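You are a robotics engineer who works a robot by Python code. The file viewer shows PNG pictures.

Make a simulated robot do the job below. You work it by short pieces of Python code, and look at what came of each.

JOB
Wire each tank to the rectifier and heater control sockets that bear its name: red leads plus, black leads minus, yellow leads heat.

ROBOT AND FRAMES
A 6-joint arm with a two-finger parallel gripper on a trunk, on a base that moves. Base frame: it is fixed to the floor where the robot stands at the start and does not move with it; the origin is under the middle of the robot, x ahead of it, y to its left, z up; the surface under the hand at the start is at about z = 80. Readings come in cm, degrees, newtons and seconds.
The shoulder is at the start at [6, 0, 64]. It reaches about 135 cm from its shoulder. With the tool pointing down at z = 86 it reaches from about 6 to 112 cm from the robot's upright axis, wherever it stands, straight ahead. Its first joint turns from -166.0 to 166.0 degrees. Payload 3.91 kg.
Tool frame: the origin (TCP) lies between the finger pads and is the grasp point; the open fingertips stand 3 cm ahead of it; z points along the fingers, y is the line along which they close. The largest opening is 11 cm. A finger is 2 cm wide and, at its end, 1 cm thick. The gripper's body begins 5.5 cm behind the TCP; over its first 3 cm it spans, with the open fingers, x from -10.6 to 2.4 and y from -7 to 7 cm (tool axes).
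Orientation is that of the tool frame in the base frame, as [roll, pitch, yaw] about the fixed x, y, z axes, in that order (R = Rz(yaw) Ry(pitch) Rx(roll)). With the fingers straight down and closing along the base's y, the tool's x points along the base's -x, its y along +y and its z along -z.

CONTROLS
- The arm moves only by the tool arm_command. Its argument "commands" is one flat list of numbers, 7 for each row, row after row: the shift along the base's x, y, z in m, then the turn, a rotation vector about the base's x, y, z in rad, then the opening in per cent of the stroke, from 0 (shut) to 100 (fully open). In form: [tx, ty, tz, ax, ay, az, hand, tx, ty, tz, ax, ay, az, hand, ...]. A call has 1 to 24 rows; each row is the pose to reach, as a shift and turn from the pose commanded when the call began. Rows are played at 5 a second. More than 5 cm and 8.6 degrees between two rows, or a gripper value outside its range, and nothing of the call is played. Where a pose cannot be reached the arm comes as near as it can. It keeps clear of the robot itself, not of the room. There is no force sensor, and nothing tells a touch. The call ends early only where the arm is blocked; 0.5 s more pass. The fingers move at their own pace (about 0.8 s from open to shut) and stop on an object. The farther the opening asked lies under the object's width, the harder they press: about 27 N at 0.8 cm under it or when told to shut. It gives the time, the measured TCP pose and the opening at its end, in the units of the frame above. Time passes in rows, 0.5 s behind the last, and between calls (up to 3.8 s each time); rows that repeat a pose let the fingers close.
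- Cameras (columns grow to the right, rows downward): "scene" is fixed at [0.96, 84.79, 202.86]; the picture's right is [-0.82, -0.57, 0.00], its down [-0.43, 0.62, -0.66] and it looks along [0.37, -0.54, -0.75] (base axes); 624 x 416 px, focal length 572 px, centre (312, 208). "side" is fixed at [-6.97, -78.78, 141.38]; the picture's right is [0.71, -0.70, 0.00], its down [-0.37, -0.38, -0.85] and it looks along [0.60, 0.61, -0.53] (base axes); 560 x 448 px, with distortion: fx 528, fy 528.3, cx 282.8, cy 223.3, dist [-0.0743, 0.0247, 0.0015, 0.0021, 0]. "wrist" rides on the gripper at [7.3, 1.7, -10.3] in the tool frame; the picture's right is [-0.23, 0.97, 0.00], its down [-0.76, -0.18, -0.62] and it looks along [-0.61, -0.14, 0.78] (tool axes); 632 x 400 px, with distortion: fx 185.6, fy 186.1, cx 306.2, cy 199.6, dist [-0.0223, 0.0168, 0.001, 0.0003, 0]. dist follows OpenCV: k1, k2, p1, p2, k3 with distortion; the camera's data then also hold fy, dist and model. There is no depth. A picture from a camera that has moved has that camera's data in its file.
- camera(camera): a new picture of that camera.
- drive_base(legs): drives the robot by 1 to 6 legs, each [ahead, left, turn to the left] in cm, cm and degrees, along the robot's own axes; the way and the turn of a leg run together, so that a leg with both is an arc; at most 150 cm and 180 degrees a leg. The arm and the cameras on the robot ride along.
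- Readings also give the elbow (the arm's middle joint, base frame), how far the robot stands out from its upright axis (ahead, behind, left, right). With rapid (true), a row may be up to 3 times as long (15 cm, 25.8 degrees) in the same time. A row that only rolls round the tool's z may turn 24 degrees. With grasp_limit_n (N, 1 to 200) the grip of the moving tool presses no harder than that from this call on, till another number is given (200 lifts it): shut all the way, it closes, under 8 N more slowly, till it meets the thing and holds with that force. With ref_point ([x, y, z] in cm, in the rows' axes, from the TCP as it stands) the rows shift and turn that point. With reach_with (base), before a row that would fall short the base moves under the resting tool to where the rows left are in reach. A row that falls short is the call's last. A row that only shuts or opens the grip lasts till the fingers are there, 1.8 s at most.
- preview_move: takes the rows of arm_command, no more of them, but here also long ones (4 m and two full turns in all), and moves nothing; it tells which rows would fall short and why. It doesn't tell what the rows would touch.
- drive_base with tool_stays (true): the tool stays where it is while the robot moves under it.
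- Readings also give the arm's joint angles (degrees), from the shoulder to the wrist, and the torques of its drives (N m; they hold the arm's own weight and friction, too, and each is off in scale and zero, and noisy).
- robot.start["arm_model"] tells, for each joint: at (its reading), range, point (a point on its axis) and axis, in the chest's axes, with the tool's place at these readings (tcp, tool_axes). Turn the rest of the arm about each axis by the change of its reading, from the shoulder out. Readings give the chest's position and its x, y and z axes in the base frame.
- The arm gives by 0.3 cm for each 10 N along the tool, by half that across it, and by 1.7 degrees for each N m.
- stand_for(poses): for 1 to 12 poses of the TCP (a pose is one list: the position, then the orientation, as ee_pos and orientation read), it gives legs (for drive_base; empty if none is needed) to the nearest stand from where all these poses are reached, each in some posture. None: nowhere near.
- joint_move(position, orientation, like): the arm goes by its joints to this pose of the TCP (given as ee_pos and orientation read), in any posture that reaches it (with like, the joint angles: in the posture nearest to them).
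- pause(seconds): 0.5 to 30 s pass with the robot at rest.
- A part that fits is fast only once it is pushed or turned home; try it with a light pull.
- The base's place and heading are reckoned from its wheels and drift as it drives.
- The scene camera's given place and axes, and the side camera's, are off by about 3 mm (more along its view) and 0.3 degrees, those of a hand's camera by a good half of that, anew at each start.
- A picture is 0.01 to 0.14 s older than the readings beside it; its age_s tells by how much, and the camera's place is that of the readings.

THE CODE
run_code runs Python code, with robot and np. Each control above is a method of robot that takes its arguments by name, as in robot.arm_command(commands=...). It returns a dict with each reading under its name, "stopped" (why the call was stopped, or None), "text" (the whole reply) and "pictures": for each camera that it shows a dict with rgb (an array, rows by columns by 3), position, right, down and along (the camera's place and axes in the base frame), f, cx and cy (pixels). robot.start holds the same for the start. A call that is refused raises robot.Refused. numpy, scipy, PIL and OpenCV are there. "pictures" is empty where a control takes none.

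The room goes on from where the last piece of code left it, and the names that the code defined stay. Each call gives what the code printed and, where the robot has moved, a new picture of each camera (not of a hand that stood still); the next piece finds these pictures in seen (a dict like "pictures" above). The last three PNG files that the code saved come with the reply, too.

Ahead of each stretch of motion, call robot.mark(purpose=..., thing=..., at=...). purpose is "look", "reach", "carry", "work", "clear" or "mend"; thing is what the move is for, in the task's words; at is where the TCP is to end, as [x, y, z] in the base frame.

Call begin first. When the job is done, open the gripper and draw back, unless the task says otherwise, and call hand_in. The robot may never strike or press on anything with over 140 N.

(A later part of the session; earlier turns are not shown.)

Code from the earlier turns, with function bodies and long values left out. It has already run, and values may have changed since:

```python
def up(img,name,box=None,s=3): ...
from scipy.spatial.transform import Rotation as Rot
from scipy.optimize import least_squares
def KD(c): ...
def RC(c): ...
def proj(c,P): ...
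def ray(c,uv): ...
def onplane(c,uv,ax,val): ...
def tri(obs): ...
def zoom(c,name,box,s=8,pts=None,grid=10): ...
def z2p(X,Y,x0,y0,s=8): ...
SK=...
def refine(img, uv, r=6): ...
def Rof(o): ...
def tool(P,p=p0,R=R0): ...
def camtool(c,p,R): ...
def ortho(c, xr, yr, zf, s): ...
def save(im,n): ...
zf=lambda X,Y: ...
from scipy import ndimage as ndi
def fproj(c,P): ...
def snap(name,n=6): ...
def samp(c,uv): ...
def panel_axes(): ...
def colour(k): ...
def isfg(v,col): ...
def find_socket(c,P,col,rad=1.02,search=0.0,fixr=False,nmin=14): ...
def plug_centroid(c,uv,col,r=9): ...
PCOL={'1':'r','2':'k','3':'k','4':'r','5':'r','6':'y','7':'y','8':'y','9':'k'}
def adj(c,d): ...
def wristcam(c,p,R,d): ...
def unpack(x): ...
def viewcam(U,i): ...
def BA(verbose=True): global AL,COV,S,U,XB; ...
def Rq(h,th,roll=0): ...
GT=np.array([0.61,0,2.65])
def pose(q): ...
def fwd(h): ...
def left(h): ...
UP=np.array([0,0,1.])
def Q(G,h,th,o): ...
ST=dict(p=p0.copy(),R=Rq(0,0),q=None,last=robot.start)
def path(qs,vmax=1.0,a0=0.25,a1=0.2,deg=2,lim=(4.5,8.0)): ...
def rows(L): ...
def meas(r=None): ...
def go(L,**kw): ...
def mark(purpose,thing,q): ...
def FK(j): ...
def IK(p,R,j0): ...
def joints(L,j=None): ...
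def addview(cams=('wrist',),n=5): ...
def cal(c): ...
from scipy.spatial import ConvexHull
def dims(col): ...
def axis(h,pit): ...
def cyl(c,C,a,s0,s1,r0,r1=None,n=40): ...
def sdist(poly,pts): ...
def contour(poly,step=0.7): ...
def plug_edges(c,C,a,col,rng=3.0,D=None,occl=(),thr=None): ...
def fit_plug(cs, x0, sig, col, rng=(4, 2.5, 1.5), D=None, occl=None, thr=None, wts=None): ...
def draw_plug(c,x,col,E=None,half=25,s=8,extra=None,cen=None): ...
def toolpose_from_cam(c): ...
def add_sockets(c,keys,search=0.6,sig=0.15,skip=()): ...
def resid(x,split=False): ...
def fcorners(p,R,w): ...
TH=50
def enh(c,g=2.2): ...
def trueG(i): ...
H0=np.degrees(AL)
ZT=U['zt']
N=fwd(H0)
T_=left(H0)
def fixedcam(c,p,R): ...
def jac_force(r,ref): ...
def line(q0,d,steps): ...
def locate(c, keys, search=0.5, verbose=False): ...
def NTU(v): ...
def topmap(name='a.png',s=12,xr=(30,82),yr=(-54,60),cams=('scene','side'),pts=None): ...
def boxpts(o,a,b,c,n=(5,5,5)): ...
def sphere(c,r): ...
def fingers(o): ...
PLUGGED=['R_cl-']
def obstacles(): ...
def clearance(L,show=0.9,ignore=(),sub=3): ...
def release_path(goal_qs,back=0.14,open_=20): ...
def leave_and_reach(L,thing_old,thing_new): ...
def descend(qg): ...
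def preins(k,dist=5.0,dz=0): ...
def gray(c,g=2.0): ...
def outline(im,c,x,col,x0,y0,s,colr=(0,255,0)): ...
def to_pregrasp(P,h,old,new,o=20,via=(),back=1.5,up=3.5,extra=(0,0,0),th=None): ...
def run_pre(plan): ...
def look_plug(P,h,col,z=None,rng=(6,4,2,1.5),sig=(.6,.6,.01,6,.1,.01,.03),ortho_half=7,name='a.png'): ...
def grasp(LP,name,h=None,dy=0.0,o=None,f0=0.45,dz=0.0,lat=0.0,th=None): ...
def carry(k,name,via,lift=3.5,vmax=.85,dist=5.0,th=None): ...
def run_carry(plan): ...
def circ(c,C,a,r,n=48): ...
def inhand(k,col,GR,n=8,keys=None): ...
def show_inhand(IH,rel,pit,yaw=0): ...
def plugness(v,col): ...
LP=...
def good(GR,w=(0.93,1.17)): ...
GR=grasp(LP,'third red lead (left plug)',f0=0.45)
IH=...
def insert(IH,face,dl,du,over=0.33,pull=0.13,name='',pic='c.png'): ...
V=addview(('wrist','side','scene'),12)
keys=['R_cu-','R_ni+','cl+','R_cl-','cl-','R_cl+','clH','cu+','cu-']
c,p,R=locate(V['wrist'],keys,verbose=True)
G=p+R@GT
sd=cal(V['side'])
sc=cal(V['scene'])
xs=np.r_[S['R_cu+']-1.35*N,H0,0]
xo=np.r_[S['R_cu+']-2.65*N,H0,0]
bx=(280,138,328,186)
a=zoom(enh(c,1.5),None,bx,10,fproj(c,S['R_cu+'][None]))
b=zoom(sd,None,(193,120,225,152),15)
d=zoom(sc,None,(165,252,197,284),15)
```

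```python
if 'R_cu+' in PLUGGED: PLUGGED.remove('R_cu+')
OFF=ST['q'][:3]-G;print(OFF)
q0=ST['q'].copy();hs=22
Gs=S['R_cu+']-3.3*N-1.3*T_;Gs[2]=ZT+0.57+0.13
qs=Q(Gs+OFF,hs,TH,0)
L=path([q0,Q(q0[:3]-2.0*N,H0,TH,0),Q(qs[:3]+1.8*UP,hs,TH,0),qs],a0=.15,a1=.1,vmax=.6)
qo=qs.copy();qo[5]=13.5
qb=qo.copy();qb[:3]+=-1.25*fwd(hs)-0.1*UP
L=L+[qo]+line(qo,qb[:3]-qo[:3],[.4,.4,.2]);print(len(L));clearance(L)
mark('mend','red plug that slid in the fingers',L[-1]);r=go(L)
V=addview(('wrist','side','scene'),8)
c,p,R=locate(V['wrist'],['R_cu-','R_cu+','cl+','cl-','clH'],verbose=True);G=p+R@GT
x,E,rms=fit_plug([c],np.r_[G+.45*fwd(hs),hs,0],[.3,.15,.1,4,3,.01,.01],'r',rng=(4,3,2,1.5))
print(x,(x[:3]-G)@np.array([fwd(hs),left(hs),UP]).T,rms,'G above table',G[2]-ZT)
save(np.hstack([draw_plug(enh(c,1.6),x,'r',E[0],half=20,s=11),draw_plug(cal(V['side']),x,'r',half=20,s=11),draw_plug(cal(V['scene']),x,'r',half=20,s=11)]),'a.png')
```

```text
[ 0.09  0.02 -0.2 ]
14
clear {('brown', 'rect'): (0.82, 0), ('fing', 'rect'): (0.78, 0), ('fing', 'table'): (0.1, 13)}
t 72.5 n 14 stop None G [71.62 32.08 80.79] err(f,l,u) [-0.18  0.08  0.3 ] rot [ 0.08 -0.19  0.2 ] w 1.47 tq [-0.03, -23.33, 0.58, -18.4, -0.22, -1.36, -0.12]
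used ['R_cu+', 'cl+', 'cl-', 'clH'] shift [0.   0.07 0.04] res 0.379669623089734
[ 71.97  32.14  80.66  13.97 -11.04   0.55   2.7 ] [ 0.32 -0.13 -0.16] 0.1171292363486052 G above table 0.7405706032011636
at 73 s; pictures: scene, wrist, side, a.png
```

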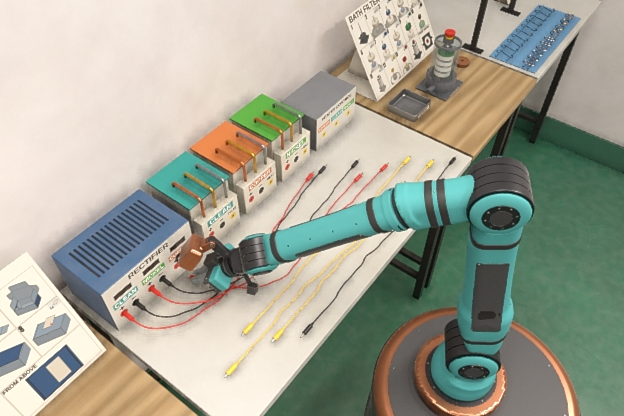

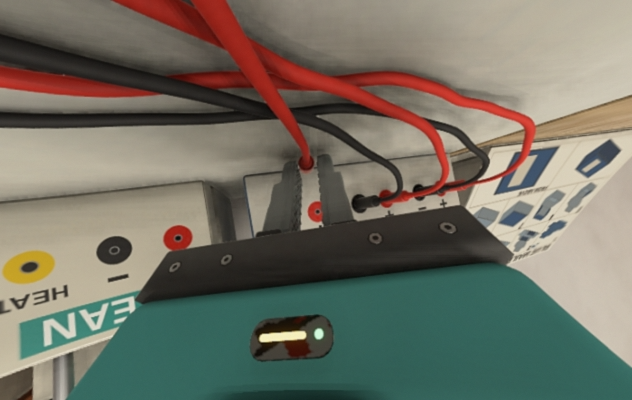

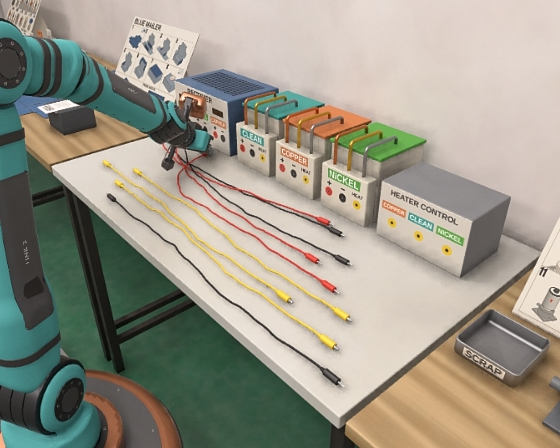

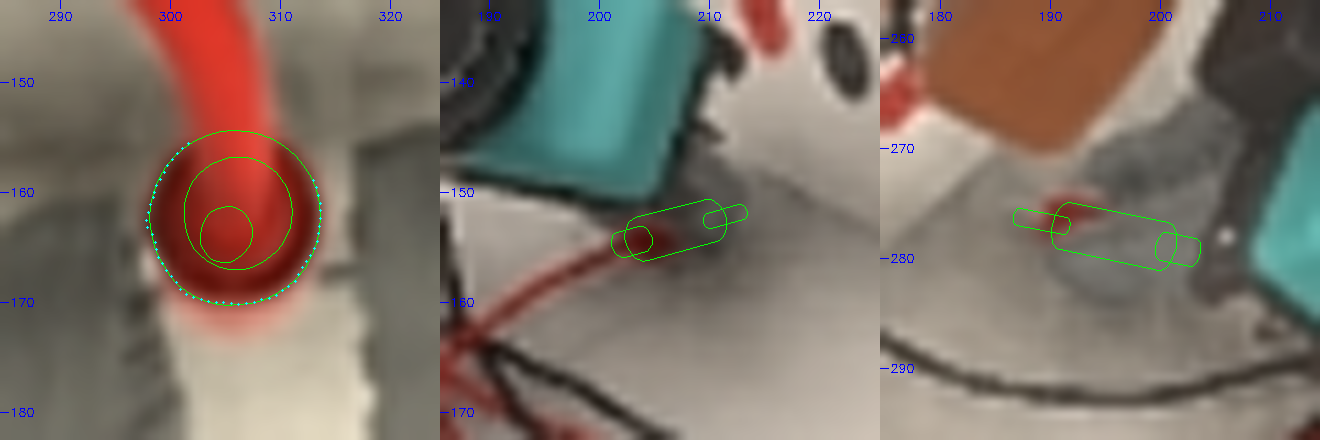

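```python
q=ST['q'].copy();q[:3]+=0.08*fwd(hs)-0.08*UP-0.06*left(hs);qc=q.copy();qc[5]=0
mark('mend','red plug that slid in the fingers',qc);r=go([q,qc])
V=addview(('wrist','side','scene'),8)
c,p,R=locate(V['wrist'],['R_cu-','R_cu+','cl+','cl-','clH'],verbose=True);G=p+R@GT
def plugness(v,col):
    r,g,b=v[...,0],v[...,1],v[...,2]
    if col=='r': return -(g+b)/2
    if col=='y': return -b
    return -(r+g+b)/3
x=np.r_[G+.47*fwd(hs)-.02*UP,hs,-2]
print('G above table',G[2]-ZT)
bx=(290,146,322,182)
save(np.hstack([outline(zoom(enh(c,1.6),None,bx,12),c,x,'r',bx[0],bx[1],12),zoom(enh(c,1.6),None,bx,12),draw_plug(cal(V['side']),x,'r',half=18,s=12),draw_plug(cal(V['scene']),x,'r',half=18,s=12)]),'a.png')
```

```text
t 73.2 n 2 stop None G [71.8  32.04 80.73] err(f,l,u) [-0.11  0.03  0.32] rot [ 0.08 -0.19  0.2 ] w 1.08 tq [1.1, -21.46, 0.49, -16.83, -0.29, -0.97, 0.0]
used ['cl+', 'cl-', 'clH'] shift [-0.17  0.05  0.01] res 0.25473589481561315
G above table 0.6526693641189212
at 73 s; pictures: scene, wrist, side, a.png
```

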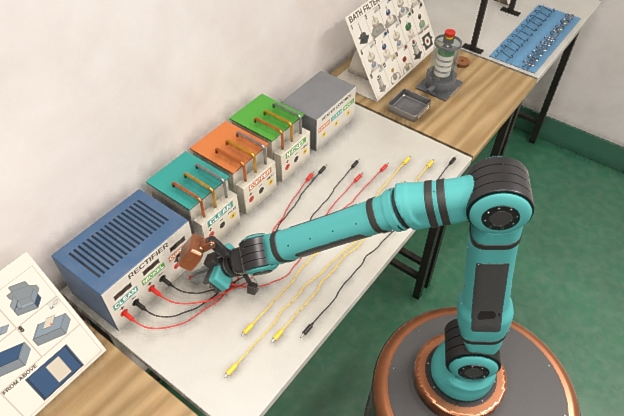

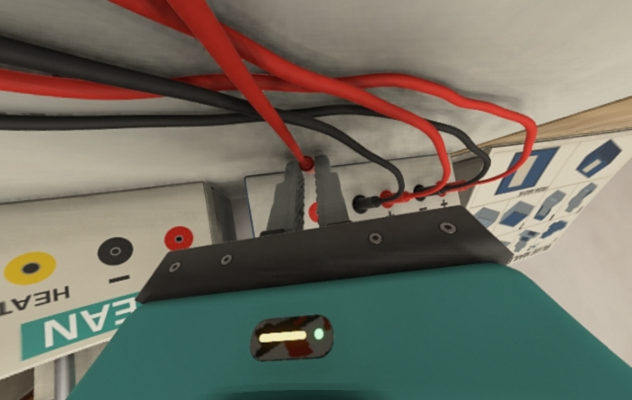

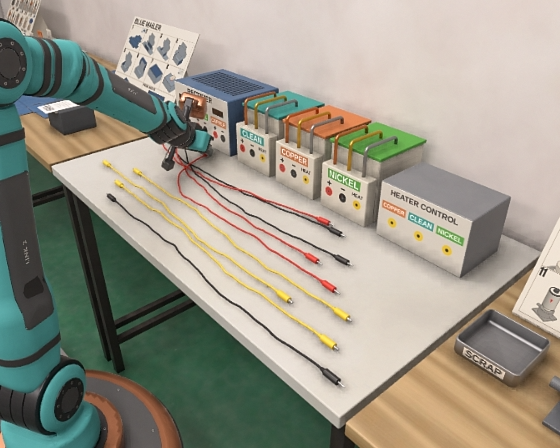

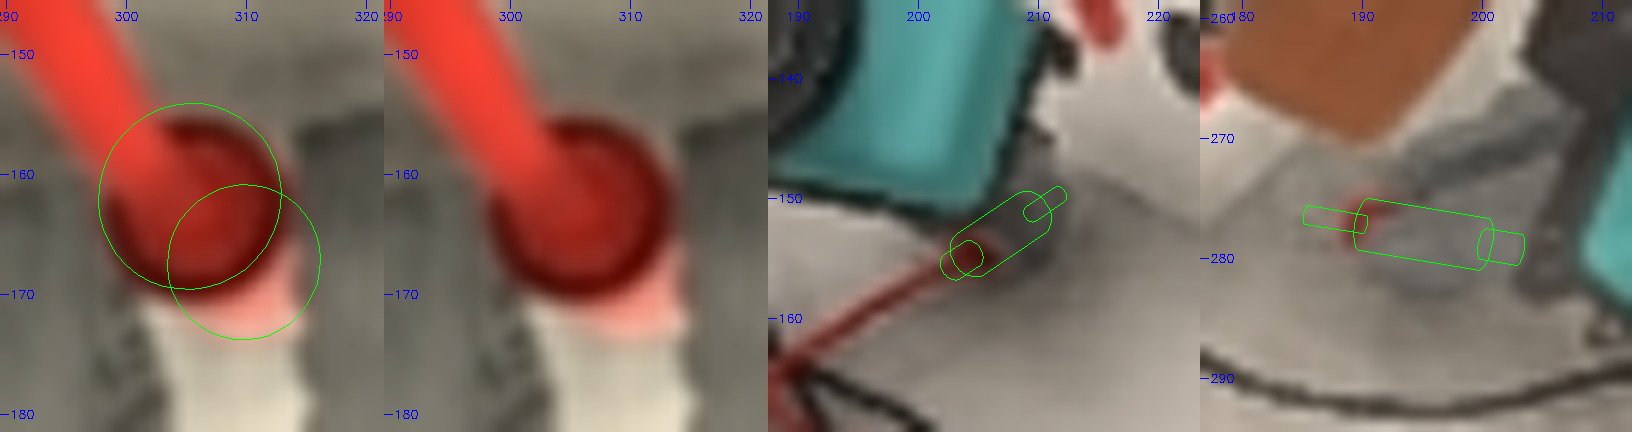

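```python
GR=dict(c=c,G=G,x=np.r_[G+.62*fwd(hs)-.0*UP,hs,-3],rel=np.array([.62,0,0.0]),h=hs,w=1.08)
OFF=np.array([0.10,0.0,-0.23])
q0=ST['q'].copy();qi=preins('R_cu+',4.3);qi[4]=51.5
L=path([q0,Q(q0[:3]+2.5*UP-0.5*N,hs,TH,0),Q(qi[:3]-1.8*N,H0,51.5,0),qi],a0=.15,a1=.08,vmax=.6);print(len(L));clearance(L)
mark('mend','red plug back to rectifier COPPER plus',qi);r=go(L+[qi])
Va=addview(('wrist',),6)
c,p,R=locate(Va['wrist'],['R_cu-','cl+','cl-','clH','cu+','cu-'],verbose=True);print(NTU(S['R_cu+']-(p+R@GT)))
```

```text
11
clear {('fing', 'table'): (0.24, 0)}
t 75.8 n 12 stop None G [72.   33.94 84.74] err(f,l,u) [-0.06  0.06  0.27] rot [-0.06  0.   -0.23] w 1.08 tq [-0.3, -25.04, 0.13, -19.52, -0.84, -0.19, 0.03]
used ['R_cu-', 'cl+', 'cl-', 'clH', 'cu+', 'cu-'] shift [-0.1  -0.09 -0.05] res 0.29127566262567145
[4.36 0.02 0.02]
at 76 s; pictures: scene, wrist, side
```

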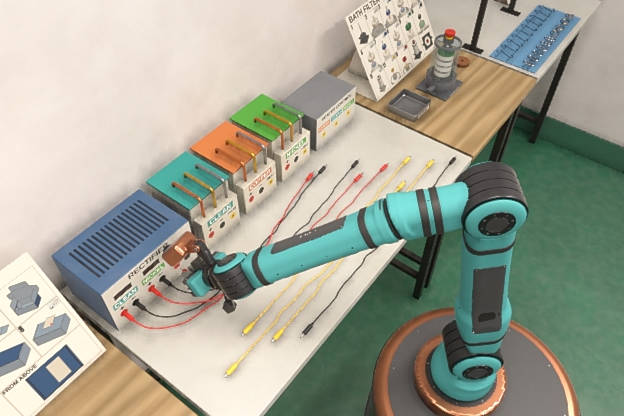

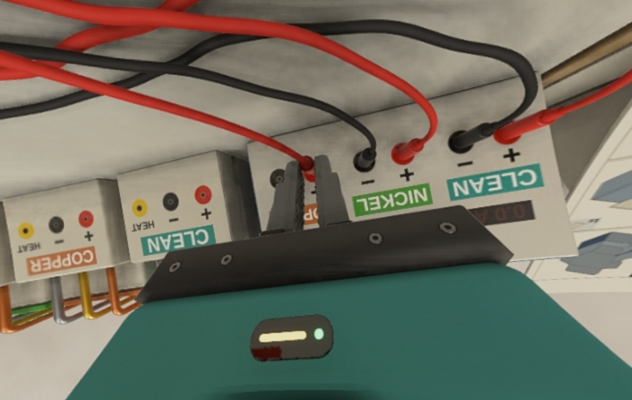

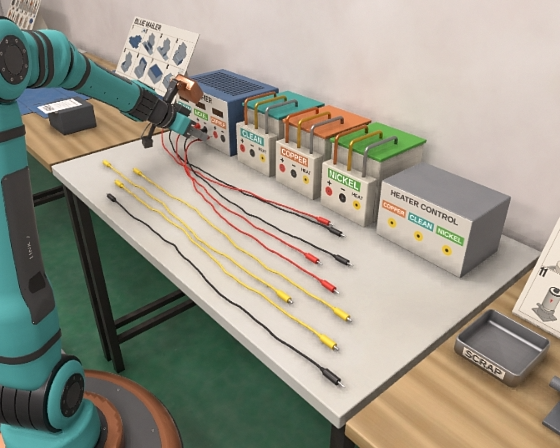

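```python
def occluders(c,p,R,held=None):
    O=[]
    for k in PLUGGED:
        D=dims(colour(k));Qc=(S[k]-4.5*N-c['position'])@RC(c).T
        if Qc[2]>2 and abs(Qc[0]/Qc[2])<2.2: O.append(cyl(c,S[k],N,-D['L'],0,D['r']+.03));O.append(cyl(c,S[k],N,-D['L']-2.0,-D['L'],D['rb']))
    F=fingers(ST['q'][5])
    for part in(F[:40],F[40:80],F[80:122],F[122:]):
        uv=fproj(c,p+part@R.T);O.append(uv[ConvexHull(uv).vertices])
    if ST['q'][5]<5: O.append(cyl(c,p+R@GT,fwd(ST['q'][3]),-1.2,2.0,0.66))
    return O
def find_socket(c,P,col,rad=1.03,search=0.0,fixr=False,nmin=14,occl=()):
    n,t,u=panel_axes();P=np.array(P,float)
    th=np.linspace(0,2*np.pi,64,endpoint=False);dirs=np.cos(th)[:,None]*t+np.sin(th)[:,None]*u
    rs=np.linspace(0.62,1.45,39)*rad
    for it in range(4):
        uv=fproj(c,P+dirs[:,None]*rs[None,:,None]);h,w=c['rgb'].shape[:2]
        v=samp(c,uv);lum=-plugness(v,col)
        vin=v[:,1:5].mean(1);vout=v[:,-4:].mean(1);li=lum[:,1:5].mean(1);lo=lum[:,-4:].mean(1)
        ok=isfg(vin,col)&(vout.min(1)>75)&(vout[:,0]<1.45*vout[:,2])&(vout[:,0]>1.04*vout[:,2])&(lo-li>30)&(uv[:,-1,0]>1)&(uv[:,-1,0]<w-2)&(uv[:,-1,1]>1)&(uv[:,-1,1]<h-2)
        for o in occl: ok&=(sdist(o,uv[:,8])>0.3)&(sdist(o,uv[:,18])>1.0)&(sdist(o,uv[:,-3])>0.5)
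        if ok.sum()<nmin: return None
        ok&=lo>0.8*np.median(lo[ok])
        E=[]
        for i in np.where(ok)[0]:
            m=(li[i]+lo[i])/2;j=np.where((lum[i,:-1]<m)&(lum[i,1:]>=m))[0]
            if len(j)!=1: continue
            j=j[0];r=rs[j]+(m-lum[i,j])/(lum[i,j+1]-lum[i,j])*(rs[1]-rs[0]);E.append((r*np.cos(th[i]),r*np.sin(th[i])))
        if len(E)<nmin: return None
        E=np.array(E)
        f=least_squares(lambda q:np.r_[np.hypot(E[:,0]-q[0],E[:,1]-q[1])-q[2],(q[2]-rad)*(5 if fixr else 1.0)],[0,0,rad],loss='soft_l1',f_scale=0.03)
        P=P+f.x[0]*t+f.x[1]*u
    return dict(P=P,uv=fproj(c,P),r=f.x[2],n=len(E),rms=np.sqrt(np.mean(f.fun[:-1]**2)),J=f.jac)
def detect(c,keys,p=None,R=None):
    p=c['_p'] if p is None else p;R=c['_R'] if R is None else R;cc=wristcam(c,p,R,U['wrist']);O=occluders(cc,p,R);ob=[]
    for k in keys:
        Qc=(S[k]-cc['position'])@RC(cc).T
        if Qc[2]<2 or abs(Qc[0]/Qc[2])>1.6 or abs(Qc[1]/Qc[2])>1.0: continue
        r_=find_socket(cc,S[k],colour(k),nmin=16,occl=O)
        if r_ and r_['rms']<0.035 and abs(r_['r']-1.03)<0.06:
            ob.append((k,r_['uv'],0.12*(1+0.9*np.hypot(Qc[0]/Qc[2],Qc[1]/Qc[2]))*(64/r_['n'])**1.3,r_))
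    return ob
def locate(c,keys,search=0.5,verbose=False):
    p,R=c['_p'],c['_R'];ob=detect(c,keys)
    def cam(z): return wristcam(c,p+z[:3]*.12,Rot.from_rotvec(z[3:]*np.radians(.2)).as_matrix()@R,U['wrist'])
    def f(z): cz=cam(z);return np.concatenate([(fproj(cz,S[k])-uv)/s for k,uv,s,_ in ob]+[z])
    s=least_squares(f,np.zeros(6),loss='soft_l1',f_scale=2);z=s.x
    if verbose: print('used',' '.join('%s(%d:%.1f,%.1f)'%(k,r_['n'],*(fproj(cam(z),S[k])-uv)) for k,uv,s_,r_ in ob),'shift',z[:3]*.12)
    return cam(z),p+z[:3]*.12,Rot.from_rotvec(z[3:]*np.radians(.2)).as_matrix()@R
Vb=addview(('wrist',),8)
print('pictures differ by',np.abs(Vb['wrist']['f32']-Va['wrist']['f32']).mean(),Vb['wrist']['position']-Va['wrist']['position'])
for nm,cc in(('now',Vb['wrist']),('just after move',Va['wrist']),('before the miss',IH['V']['wrist'])):
    c,p,R=locate(cc,SK[:12],verbose=True);print(nm,NTU(S['R_cu+']-(p+R@GT)))
print({k:round((S[k]-[U['x0'],0,0])@T_,2) for k in SK})
```

```text
pictures differ by 2.5904098 [0. 0. 0.]
used R_cl+(20:-0.1,-0.1) R_cl-(39:0.1,-0.1) R_ni+(36:-0.0,-0.0) R_ni-(44:-0.0,0.2) R_cu-(31:-0.0,-0.1) cl+(64:0.1,-0.0) cl-(64:-0.0,-0.0) clH(64:-0.1,-0.0) cu+(64:-0.1,0.0) cu-(64:-0.0,0.0) cuH(64:0.2,-0.1) shift [-0.15 -0.08 -0.02]
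now [ 4.41  0.01 -0.02]
used R_cl+(20:-0.1,-0.1) R_cl-(39:0.1,-0.0) R_ni+(38:-0.0,-0.0) R_ni-(44:-0.0,0.2) R_cu-(31:-0.0,-0.1) cl+(64:0.1,-0.0) cl-(64:-0.0,-0.0) clH(64:-0.1,-0.0) cu+(64:-0.2,0.0) cu-(64:-0.0,0.0) cuH(64:0.2,-0.1) shift [-0.15 -0.08 -0.02]
just after move [ 4.41  0.01 -0.01]
used R_cl+(19:-0.1,-0.1) R_cl-(36:0.1,-0.1) R_ni+(42:-0.1,0.1) R_ni-(42:0.0,0.1) R_cu-(24:0.1,-0.1) cl+(64:0.1,-0.0) cl-(64:-0.0,-0.0) clH(64:-0.1,-0.0) cu+(64:-0.1,0.0) cu-(64:-0.0,0.0) cuH(64:0.1,0.0) shift [-0.04  0.02  0.  ]
before the miss [ 5.11  0.13 -0.04]
{'R_cl+': np.float64(50.84), 'R_cl-': np.float64(47.26), 'R_ni+': np.float64(42.27), 'R_ni-': np.float64(38.69), 'R_cu+': np.float64(33.7), 'R_cu-': np.float64(30.1), 'cl+': np.float64(21.22), 'cl-': np.float64(17.02), 'clH': np.float64(12.8), 'cu+': np.float64(5.2), 'cu-': np.float64(1.02), 'cuH': np.float64(-3.16), 'ni+': np.float64(-10.72), 'ni-': np.float64(-14.95), 'niH': np.float64(-19.18), 'H_cu': np.float64(-28.83), 'H_cl': np.float64(-35.41), 'H_ni': np.float64(-41.97)}
at 76 s; pictures: none, as the robot has not moved
```

```python
IH=inhand('R_cu+','r',GR);show_inhand(IH,[.62,0,0.03],0.0)
```

```text
used R_cu-(31:-0.1,-0.1) R_ni-(44:-0.0,0.2) R_ni+(35:-0.0,-0.0) cl+(64:0.1,-0.0) R_cl-(39:0.1,-0.1) cl-(64:-0.0,-0.0) R_cl+(20:0.1,-0.1) clH(64:-0.1,-0.0) cu+(64:-0.1,0.0) cu-(64:0.1,0.0) shift [-0.15 -0.07 -0.02]
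S-G [ 4.41 -0.   -0.01] cmd-true [ 0.21 -0.01 -0.24]
model rel [ 0.62  0.   -0.02] pitch 1.5 tip-G [3.27 0.   0.05] face 1.97
model rel [0.62 0.   0.03] pitch 0.0 tip-G [3.27 0.   0.03] face 1.97
at 76 s; pictures: a.png
```

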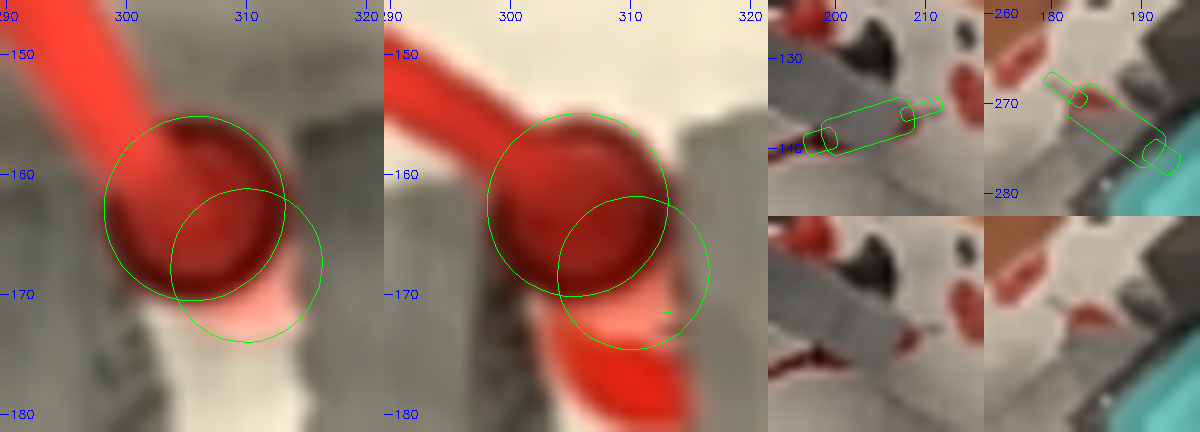

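```python
def rear_centre(c,col,guess=(305,160)):
    # circle through the plug's rear outline against the light background (tool-fixed picture region)
    u,v=guess;best=None
    th=np.radians(np.r_[np.arange(-100,-15,5),np.arange(165,215,5)]);d=np.c_[np.cos(th),np.sin(th)]
    R_=7.7 if col!='y' else 8.7
    for it in range(3):
        rs=np.arange(R_-4.5,R_+5.5,.25);uv=np.array([u,v])+d[:,None]*rs[None,:,None];val=plugness(samp(c,uv),col)
        g=-ndi.gaussian_filter1d(val,2,axis=1,order=1)*4;j=g.argmax(1);ok=g.max(1)>12
        E=(np.array([u,v])+d*rs[j][:,None])[ok]
        if len(E)<6: return np.array([np.nan]*2)
        f=least_squares(lambda q:np.hypot(*(E-q).T)-R_,[u,v],loss='cauchy',f_scale=.3);u,v=f.x
    return np.array([u,v])
def top_edge(c,col):
    # row of the plug's lower (picture: upper) outline: moves up when the plug slides back
    out=[]
    for u in(305,306,307,308):
        vs=np.arange(140,162,.25);val=plugness(samp(c,np.c_[np.full(len(vs),u),vs]),col);g=ndi.gaussian_filter1d(val,2,order=1);out.append(vs[g.argmax()])
    return np.mean(out)
def insert(IH,face,dl,du,over=0.30,pull=0.13,name='',pic='c.png',probe=0.3):
    k=IH['k'];col=IH['col'];q0=ST['q'].copy();v=NTU(S[k]-IH['G']);Lp=dims(col)['Lp'];te0=top_edge(IH['c'],col)
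    keys=sorted(SK,key=lambda j:abs(S[j][1]-S[k][1]))[:11]
    def state(tag):
        V=addview(('wrist',),4);c,p,R=locate(V['wrist'],keys);G=p+R@GT
        lag=NTU(ST['q'][:3]-q0[:3]-(G-IH['G']));sl=top_edge(c,col)-te0
        print(tag,'S-G',NTU(S[k]-G),'lag',lag,'plug shift px %.2f'%sl,'force',jac_force(ST['last'],IH['ref']));return c,G,lag,sl
    lat=(v[1]-dl)*T_+(v[2]-du)*UP;mouth=v[0]-face-Lp;trav=v[0]-face
    L=[np.r_[q0[:3]+a*N+b*lat,q0[3:]] for a,b in zip([.4*mouth,.75*mouth,mouth,mouth+probe/2,mouth+probe],[.8,1,1,1,1])]
    mark('work','press '+name+' home',Q(q0[:3]+trav*N+lat,*q0[3:]));r=go(L);c,Ga,lag,sl=state('entered:')
    ok=lag[0]<0.17 and r['stopped'] is None
    if ok:
        d=trav+over-mouth-probe
        r=go(line(ST['q'],d*N,[.25,.35,.35,.25,.15] if col!='y' else [.25,.3,.25,.15]));c,Ga,lag,sl=state('pressed:');e1=meas()[0]+meas()[1]@GT
        ok=abs(NTU(S[k]-Ga)[0]-face)<0.25 and lag[0]>0.1 and abs(sl)<1.6 and r['stopped'] is None
        if ok:
            L=line(ST['q'],-(lag[0]+pull)*N,[.3,.14]);mark('work','light pull on '+name,L[-1]);r=go(L);c,Gb,lag,sl=state('pulled: ')
            mv=NTU(meas()[0]+meas()[1]@GT-e1);mv2=NTU(Gb-Ga);print('moved',mv2,'by reading',mv)
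            ok=mv2[0]>-0.06 and abs(sl)<1.6
            if ok and k not in PLUGGED: PLUGGED.append(k)
    V=addview(('side','scene'),4);x=np.r_[S[k]-dims(col)['L']/2*N,H0,0]
    save(np.hstack([draw_plug(enh(c,1.6),x,col,half=18,s=8),draw_plug(cal(V['side']),x,col,half=18,s=8),draw_plug(cal(V['scene']),x,col,half=18,s=8)]),pic)
    print('HELD' if ok else 'NOT OK');return ok
insert(IH,1.97,0.0,-0.07,name='red plug in rectifier COPPER plus')
```

```text
t 77.2 n 5 stop None G [73.25 33.88 84.88] err(f,l,u) [-0.26  0.06  0.35] rot [-0.01 -0.1  -0.25] w 1.08 tq [1.08, -23.28, 0.34, -19.49, -0.71, -0.35, -0.13]
entered: S-G [ 3.1   0.01 -0.15] lag [ 0.13  0.01 -0.08] plug shift px -0.06 force [ 3.48 -0.06 -1.64]
t 78.6 n 5 stop None G [74.24 33.74 84.78] err(f,l,u) [-0.55 -0.02  0.26] rot [ 0.02  0.3  -0.05] w 1.08 tq [5.07, -24.1, 0.43, -23.46, -1.55, -0.63, 0.09]
pressed: S-G [ 2.06 -0.02 -0.14] lag [ 0.39 -0.02 -0.07] plug shift px -0.31 force [11.98 -1.18  1.11]
t 79.2 n 2 stop None G [74.24 33.74 84.77] err(f,l,u) [-0.03 -0.02  0.24] rot [-0.06  0.1  -0.23] w 1.08 tq [-0.97, -26.74, 1.01, -20.56, -0.68, -0.78, -0.25]
pulled:  S-G [ 2.05 -0.02 -0.12] lag [-0.15 -0.02 -0.05] plug shift px -0.19 force [-1.1   0.58  2.02]
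moved [ 0.02  0.   -0.01] by reading [-0.    0.   -0.01]
HELD
at 79 s; pictures: scene, wrist, side, c.png
```

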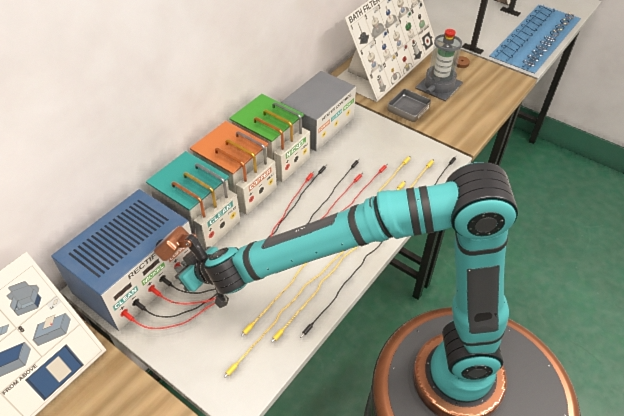

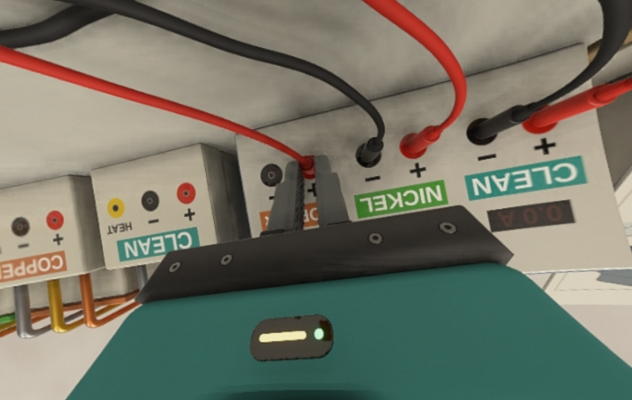

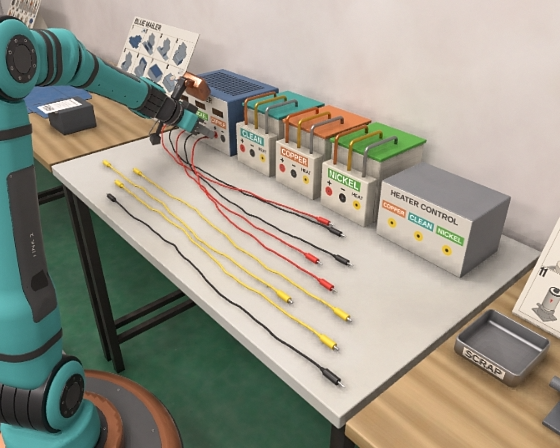

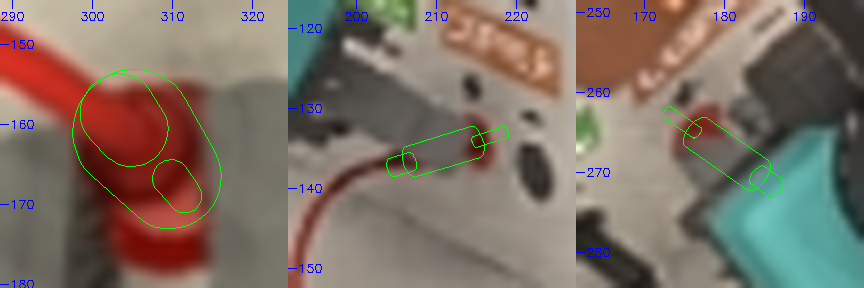

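```python
def find_plug(V,guess,h,col,cams=('side','scene'),sig=(.8,.8,.01,10,.1,.02,.05)):
    cs=[cal(V[k]) for k in cams]
    x,E,rms=fit_plug(cs,np.r_[guess[:2],ZT+dims(col)['r'],h,0],sig,col,rng=(2,2,1.5,1.2))
    return x,np.vstack([draw_plug(c,x,col,e,half=16,s=7) for c,e in zip(cs,E)]),rms
V=addview(('side','scene'),6);ims=[];PR={}
for k,g,h in(('1R',(68.7,-14.7),-84),('2R',(67.2,-19),-87),('3R',(60.3,-26.7),-89),('4R',(56.5,-22.2),-90),('5R',(52.3,-29),-92)):
    x,im,rms=find_plug(V,g,h,PCOL[k[0]]);PR[k]=x;print(k,x,round(rms,2));ims.append(im)
save(np.hstack(ims),'a.png')
```

```text
1R [ 68.58 -14.29  80.64 -84.86  -0.     0.55   2.7 ] 0.18
2R [ 67.12 -18.97  80.64 -88.79  -0.     0.56   2.7 ] 0.16
3R [ 60.24 -26.6   80.64 -88.68  -0.     0.56   2.69] 0.14
4R [ 56.41 -22.15  80.64 -92.39  -0.     0.57   2.7 ] 0.13
5R [ 52.22 -29.66  80.64 -93.66   0.     0.57   2.69] 0.15
at 79 s; pictures: a.png
```

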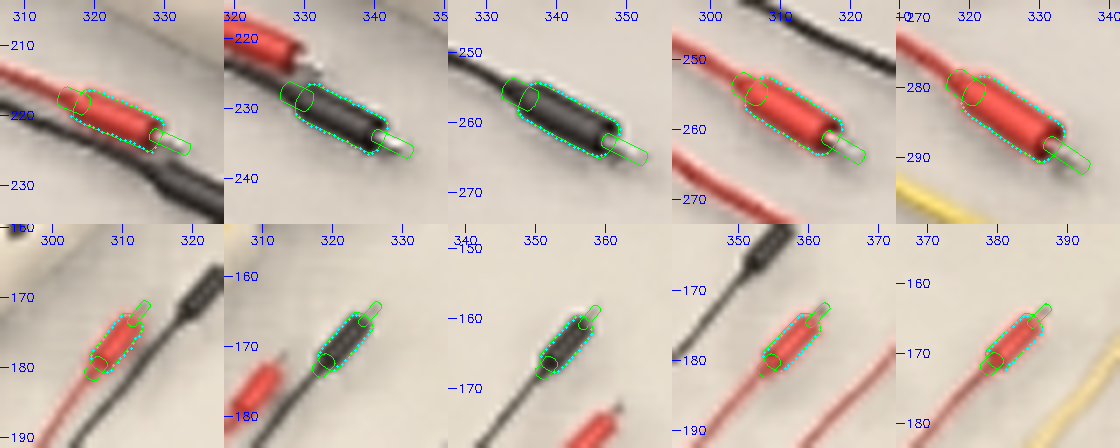

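```python
OFF=np.array([0.12,0.0,-0.23])
def release_path(goal_qs,back=0.14,open_=20):
    q0=ST['q'].copy();q1=q0.copy();q1[:3]+=back*N;q1[5]=open_
    qs=[q1,Q(q1[:3]-2.2*N+2.6*UP,q1[3],q1[4],open_)]+list(goal_qs)
    return [q1]+path(qs,a0=.3,a1=.14)
def to_pregrasp(P,h,old,new,o=20,via=(),back=1.5,up=3.5,extra=(0,0,0),th=None):
    th=th or TH
    G=np.r_[P[:2],ZT+.61]-0.47*fwd(h)+OFF
    qpre=Q(G+up*UP-back*fwd(h)+extra,h,th,o)
    L=release_path(list(via)+[Q(qpre[:3]+3.0*UP-1.0*fwd(h),h,th,o),qpre])
    cl=clearance(L+[Q(G,h,th,o)],show=1.2);print('rows',len(L),'J',joints(L)[[0,len(L)//2,-1]])
    return L,old,new
def run_pre(plan):
    L,old,new=plan
    mark('clear',old,L[0]);go(L[:1]);mark('reach',new,L[-1]);return go(L[1:])
plan=to_pregrasp(PR['2R'],-85,'red plug in rectifier COPPER plus','black CLEAN minus lead (far plug)',o=16,via=[Q([65,20,93],-30,TH,18)],extra=(-.6,0,0))
```

```text
clear {('brown', 'rect'): (1.07, 0), ('fing', 'rect'): (0.71, 0), ('fing', 'table'): (0.11, 18), ('fing', 'plugR_cu+'): (-0.01, 0)}
rows 18 J [[-34.28   6.71   0.   112.76 -63.57  31.92  84.95]
 [-19.37  -3.55   0.   117.38 -55.57  63.71 100.01]
 [ -0.19   4.56   0.   115.47 -55.52  67.83 111.32]]
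at 79 s; pictures: none, as the robot has not moved
```

```python
plan=to_pregrasp(PR['2R'],-88,'red plug in rectifier COPPER plus','black CLEAN minus lead (far plug)',o=16,via=[Q([65,20,93],-25,TH,18)],extra=(-.4,0,0))
run_pre(plan)
LP=look_plug(PR['2R'],PR['2R'][3],'k')
xs=[np.r_[S[k]-1.35*N,H0,0] for k in PLUGGED]
sc=cal(LP['V']['scene']);sd=cal(LP['V']['side'])
save(np.vstack([np.hstack([draw_plug(c,x,'r',half=14,s=8) for x in xs]) for c in(sc,sd)]),'b.png')
```

```text
clear {('brown', 'rect'): (1.07, 0), ('fing', 'rect'): (0.71, 0), ('fing', 'table'): (0.11, 18), ('fing', 'plugR_cu+'): (-0.01, 0)}
rows 18 J [[-34.28   6.71   0.   112.76 -63.57  31.92  84.95]
 [-19.22  -3.76   0.   117.6  -55.78  62.59  99.16]
 [ -0.25   5.66   0.   114.16 -54.51  70.12 112.76]]
t 80.1 n 1 stop None G [74.27 33.86 84.82] err(f,l,u) [-0.15  0.1   0.29] rot [-0.13 -0.09  0.29] w 2.18 tq [0.82, -27.03, 0.68, -19.25, -0.73, -0.36, -0.08]
t 84.6 n 17 stop None G [ 66.67 -17.01  84.2 ] err(f,l,u) [ 0.   -0.09  0.23] rot [-0.3  -0.01  0.2 ] w 1.86 tq [-0.62, -24.2, 0.37, -18.68, -1.05, 0.68, 0.04]
used ni+(63:0.1,-0.0) ni-(64:-0.1,0.1) niH(64:0.0,-0.0) shift [-0.1   0.1  -0.03]
plug [ 67.08 -18.93  80.64 -88.58   0.01   0.56   2.71] vs guess [-0.03  0.05] rms 0.16 n 76 cmd-true [ 0.19 -0.1  -0.2 ]
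at 85 s; pictures: scene, wrist, side, a.png, b.png
```

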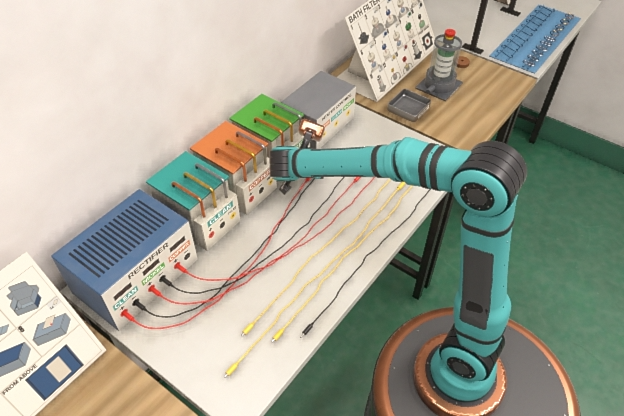

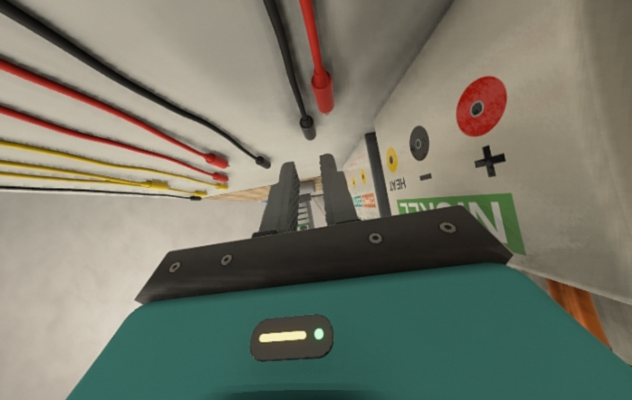

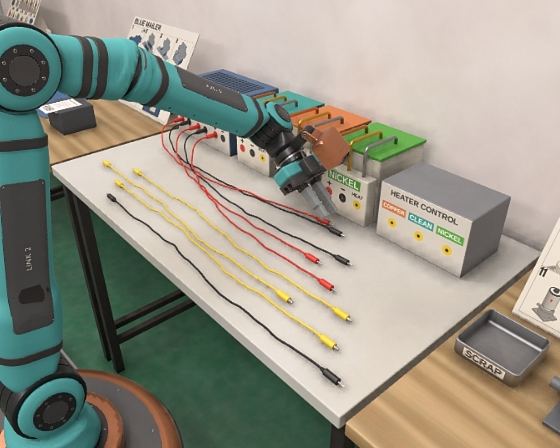

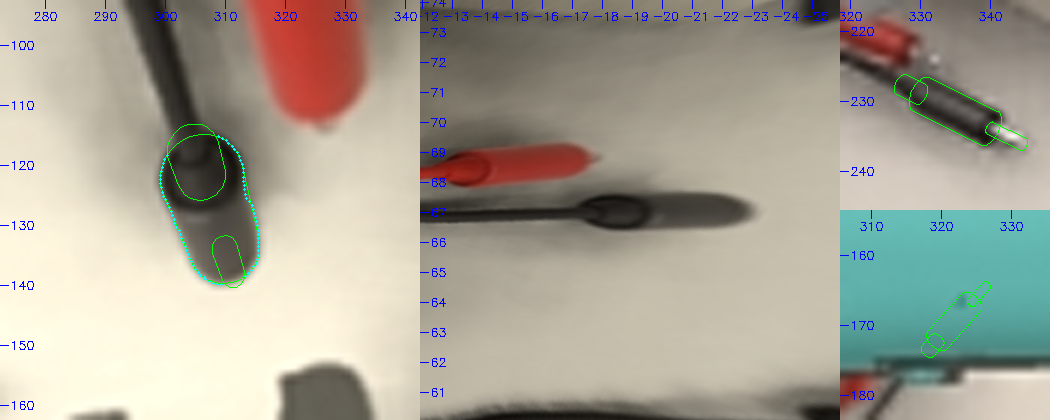

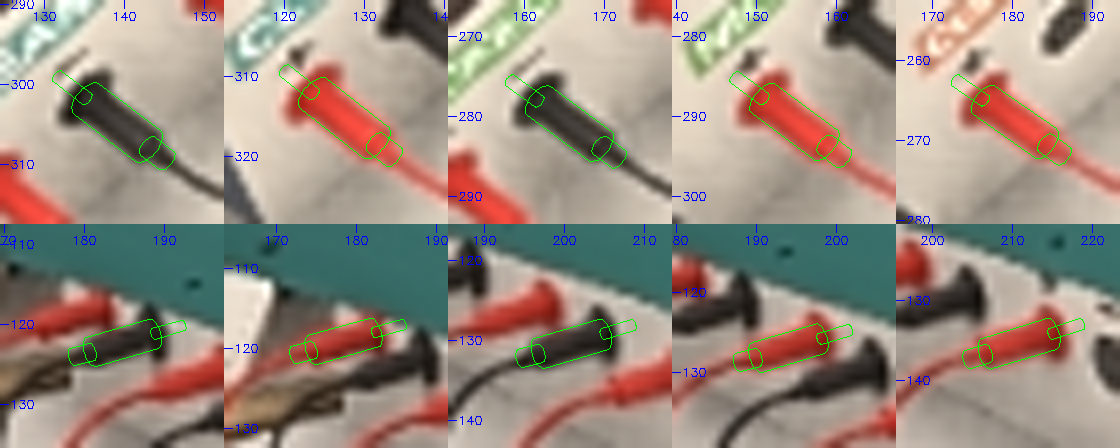

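```python
def carry(k,name,via,lift=3.5,vmax=.85,dist=4.2,th=None,lift_dir=(0,0,0)):
    q0=ST['q'].copy();qi=preins(k,dist);qi[4]=th or q0[4]
    L=path([q0,Q(q0[:3]+lift*UP+lift_dir,q0[3],q0[4],0)]+list(via)+[Q(qi[:3]-2.5*N+0.8*UP,H0,qi[4],0),qi],a0=.3,a1=.13,vmax=vmax)+[qi]
    cl=clearance(L);J=joints(L);print('rows',len(L),'max joint step',np.abs(np.diff(J,axis=0)).max(0),'min J5',np.abs(J[:,5]).min(),'end',J[-1]);return L,k,name
GR=grasp(LP,'black CLEAN minus lead (far plug)',f0=0.47,dz=0.04)
if good(GR):
    plan=carry('cl-','black lead to CLEAN tank minus',[Q([63,-10,94],-55,TH,0),Q([63,12,93],-10,TH,0)],lift=5,vmax=.8)
    run_carry(plan)
    IH=inhand('cl-','k',GR)
```

```text
clear {('fing', 'table'): (0.14, 4)}
t 86.4 n 7 stop None G [ 67.17 -18.56  80.72] err(f,l,u) [ 0.01 -0.1   0.22] rot [-0.4   0.12 -0.28] w 1.06 tq [0.43, -25.62, 0.42, -17.97, -0.9, 0.72, -0.03]
in hand [ 0.48 -0.01 -0.16] yaw -0.2 pitch 0.6 rms 0.34 G above table 0.68 from table fit [ 0.52  0.02 -0.12]
grip ok
clear {('fing', 'table'): (0.58, 0)}
rows 21 max joint step [2.15 3.42 0.   1.3  2.54 4.04 4.9 ] min J5 21.45932733994062 end [-20.58  -2.78   0.   123.05 -56.69  21.46  70.39]
t 91.2 n 21 stop None G [71.12 17.19 84.86] err(f,l,u) [-0.21 -0.03  0.39] rot [ 0.   -0.   -0.05] w 1.07 tq [-0.01, -17.45, 0.44, -18.71, -0.57, -0.83, 0.02]
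used cl+(64:0.2,-0.0) clH(43:-0.1,-0.0) cu+(64:-0.2,0.0) R_cu-(64:0.0,-0.0) cu-(64:-0.1,0.0) R_cu+(43:-0.2,0.1) cuH(64:0.1,-0.0) R_ni-(27:-0.5,0.1) ni+(64:0.2,0.0) shift [ 0.03  0.06 -0.03]
S-G [ 4.26 -0.04 -0.13] cmd-true [ 0.18 -0.04 -0.36]
model rel [ 0.48 -0.01 -0.18] pitch 1.5 tip-G [ 3.13 -0.01 -0.11] face 1.83
at 91 s; pictures: scene, wrist, side, b.png, a.png
```

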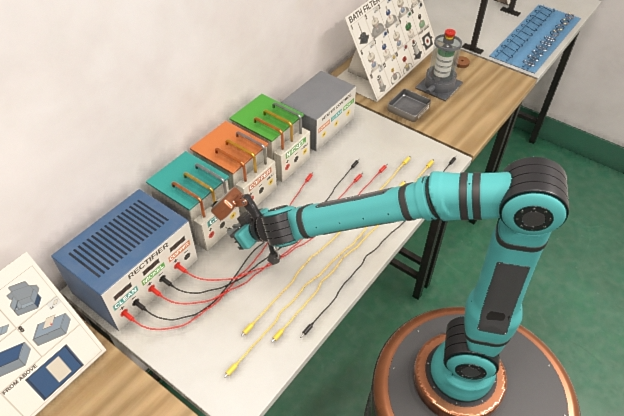

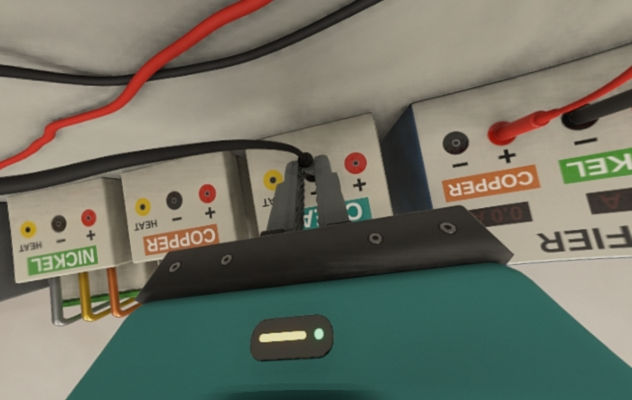

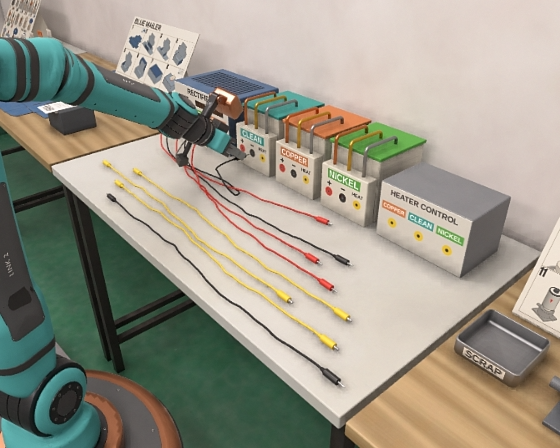

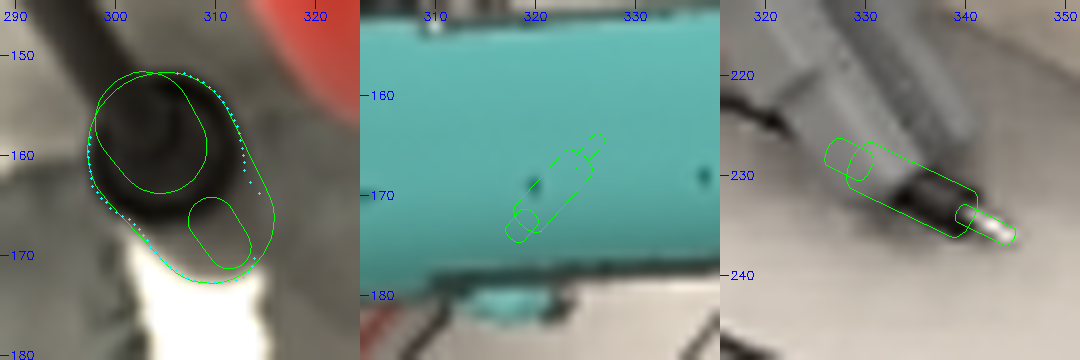

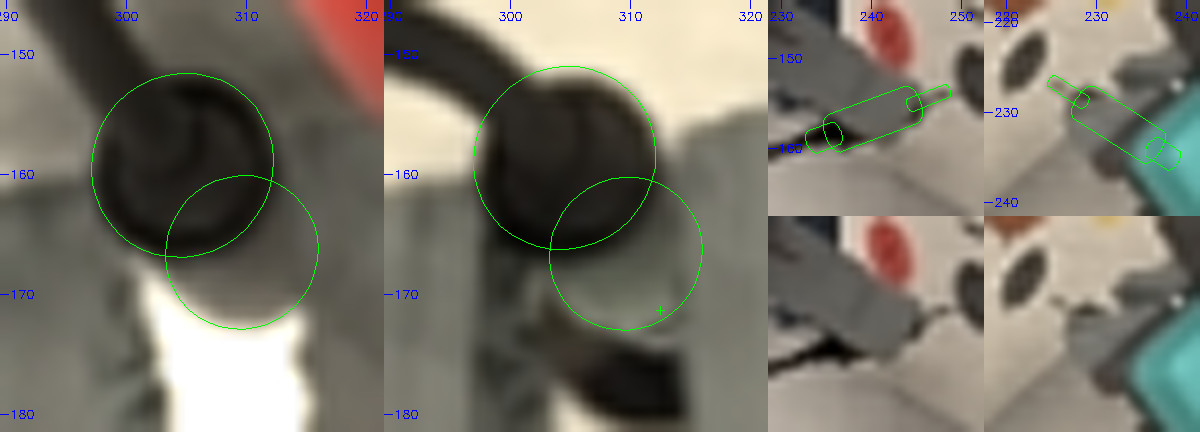

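```python
IH=inhand('cl-','k',GR);show_inhand(IH,[.48,0,-0.14],0.0)
ok=insert(IH,1.83,0.0,-0.14,name='black plug in CLEAN tank minus')
V=topmap('b.png',s=12,xr=(45,82),yr=(-35,40))
```

```text
used cl+(64:0.2,-0.0) clH(43:-0.1,-0.0) cu+(64:-0.2,0.0) R_cu-(64:0.0,-0.0) cu-(64:-0.1,0.0) R_cu+(43:-0.2,0.1) cuH(64:0.1,-0.0) R_ni-(27:-0.5,0.1) ni+(64:0.2,0.0) shift [ 0.03  0.06 -0.03]
S-G [ 4.26 -0.04 -0.13] cmd-true [ 0.18 -0.04 -0.36]
model rel [ 0.48 -0.01 -0.18] pitch 1.5 tip-G [ 3.13 -0.01 -0.11] face 1.83
model rel [ 0.48  0.   -0.14] pitch 0.0 tip-G [ 3.13  0.   -0.14] face 1.83
t 92.4 n 5 stop None G [72.52 17.17 84.75] err(f,l,u) [-0.24  0.06  0.26] rot [-0.   -0.   -0.05] w 1.08 tq [0.46, -17.78, 0.36, -20.11, -0.6, -1.08, -0.04]
entered: S-G [ 2.94 -0.01 -0.11] lag [ 0.11 -0.01  0.03] plug shift px -0.12 force [ 2.04 -0.03  1.05]
t 93.7 n 5 stop None G [73.45 17.05 84.83] err(f,l,u) [-0.6  -0.02  0.34] rot [-0.04  0.5  -0.23] w 1.08 tq [1.07, -17.03, 0.36, -22.91, -1.17, -2.38, 0.18]
pressed: S-G [ 1.97 -0.03 -0.12] lag [ 0.44 -0.03  0.02] plug shift px -0.19 force [8.5  1.22 1.79]
t 94.3 n 2 stop None G [73.45 17.05 84.8 ] err(f,l,u) [-0.03 -0.02  0.32] rot [-0.01 -0.1  -0.35] w 1.08 tq [-1.88, -19.98, 0.49, -18.09, 0.22, -1.01, -0.57]
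pulled:  S-G [ 1.94 -0.03 -0.1 ] lag [-0.16 -0.03  0.04] plug shift px -0.19 force [-6.08  1.07  2.05]
moved [ 0.03  0.   -0.03] by reading [ 0.   -0.   -0.02]
HELD
at 94 s; pictures: scene, wrist, side, a.png, c.png, b.png
```

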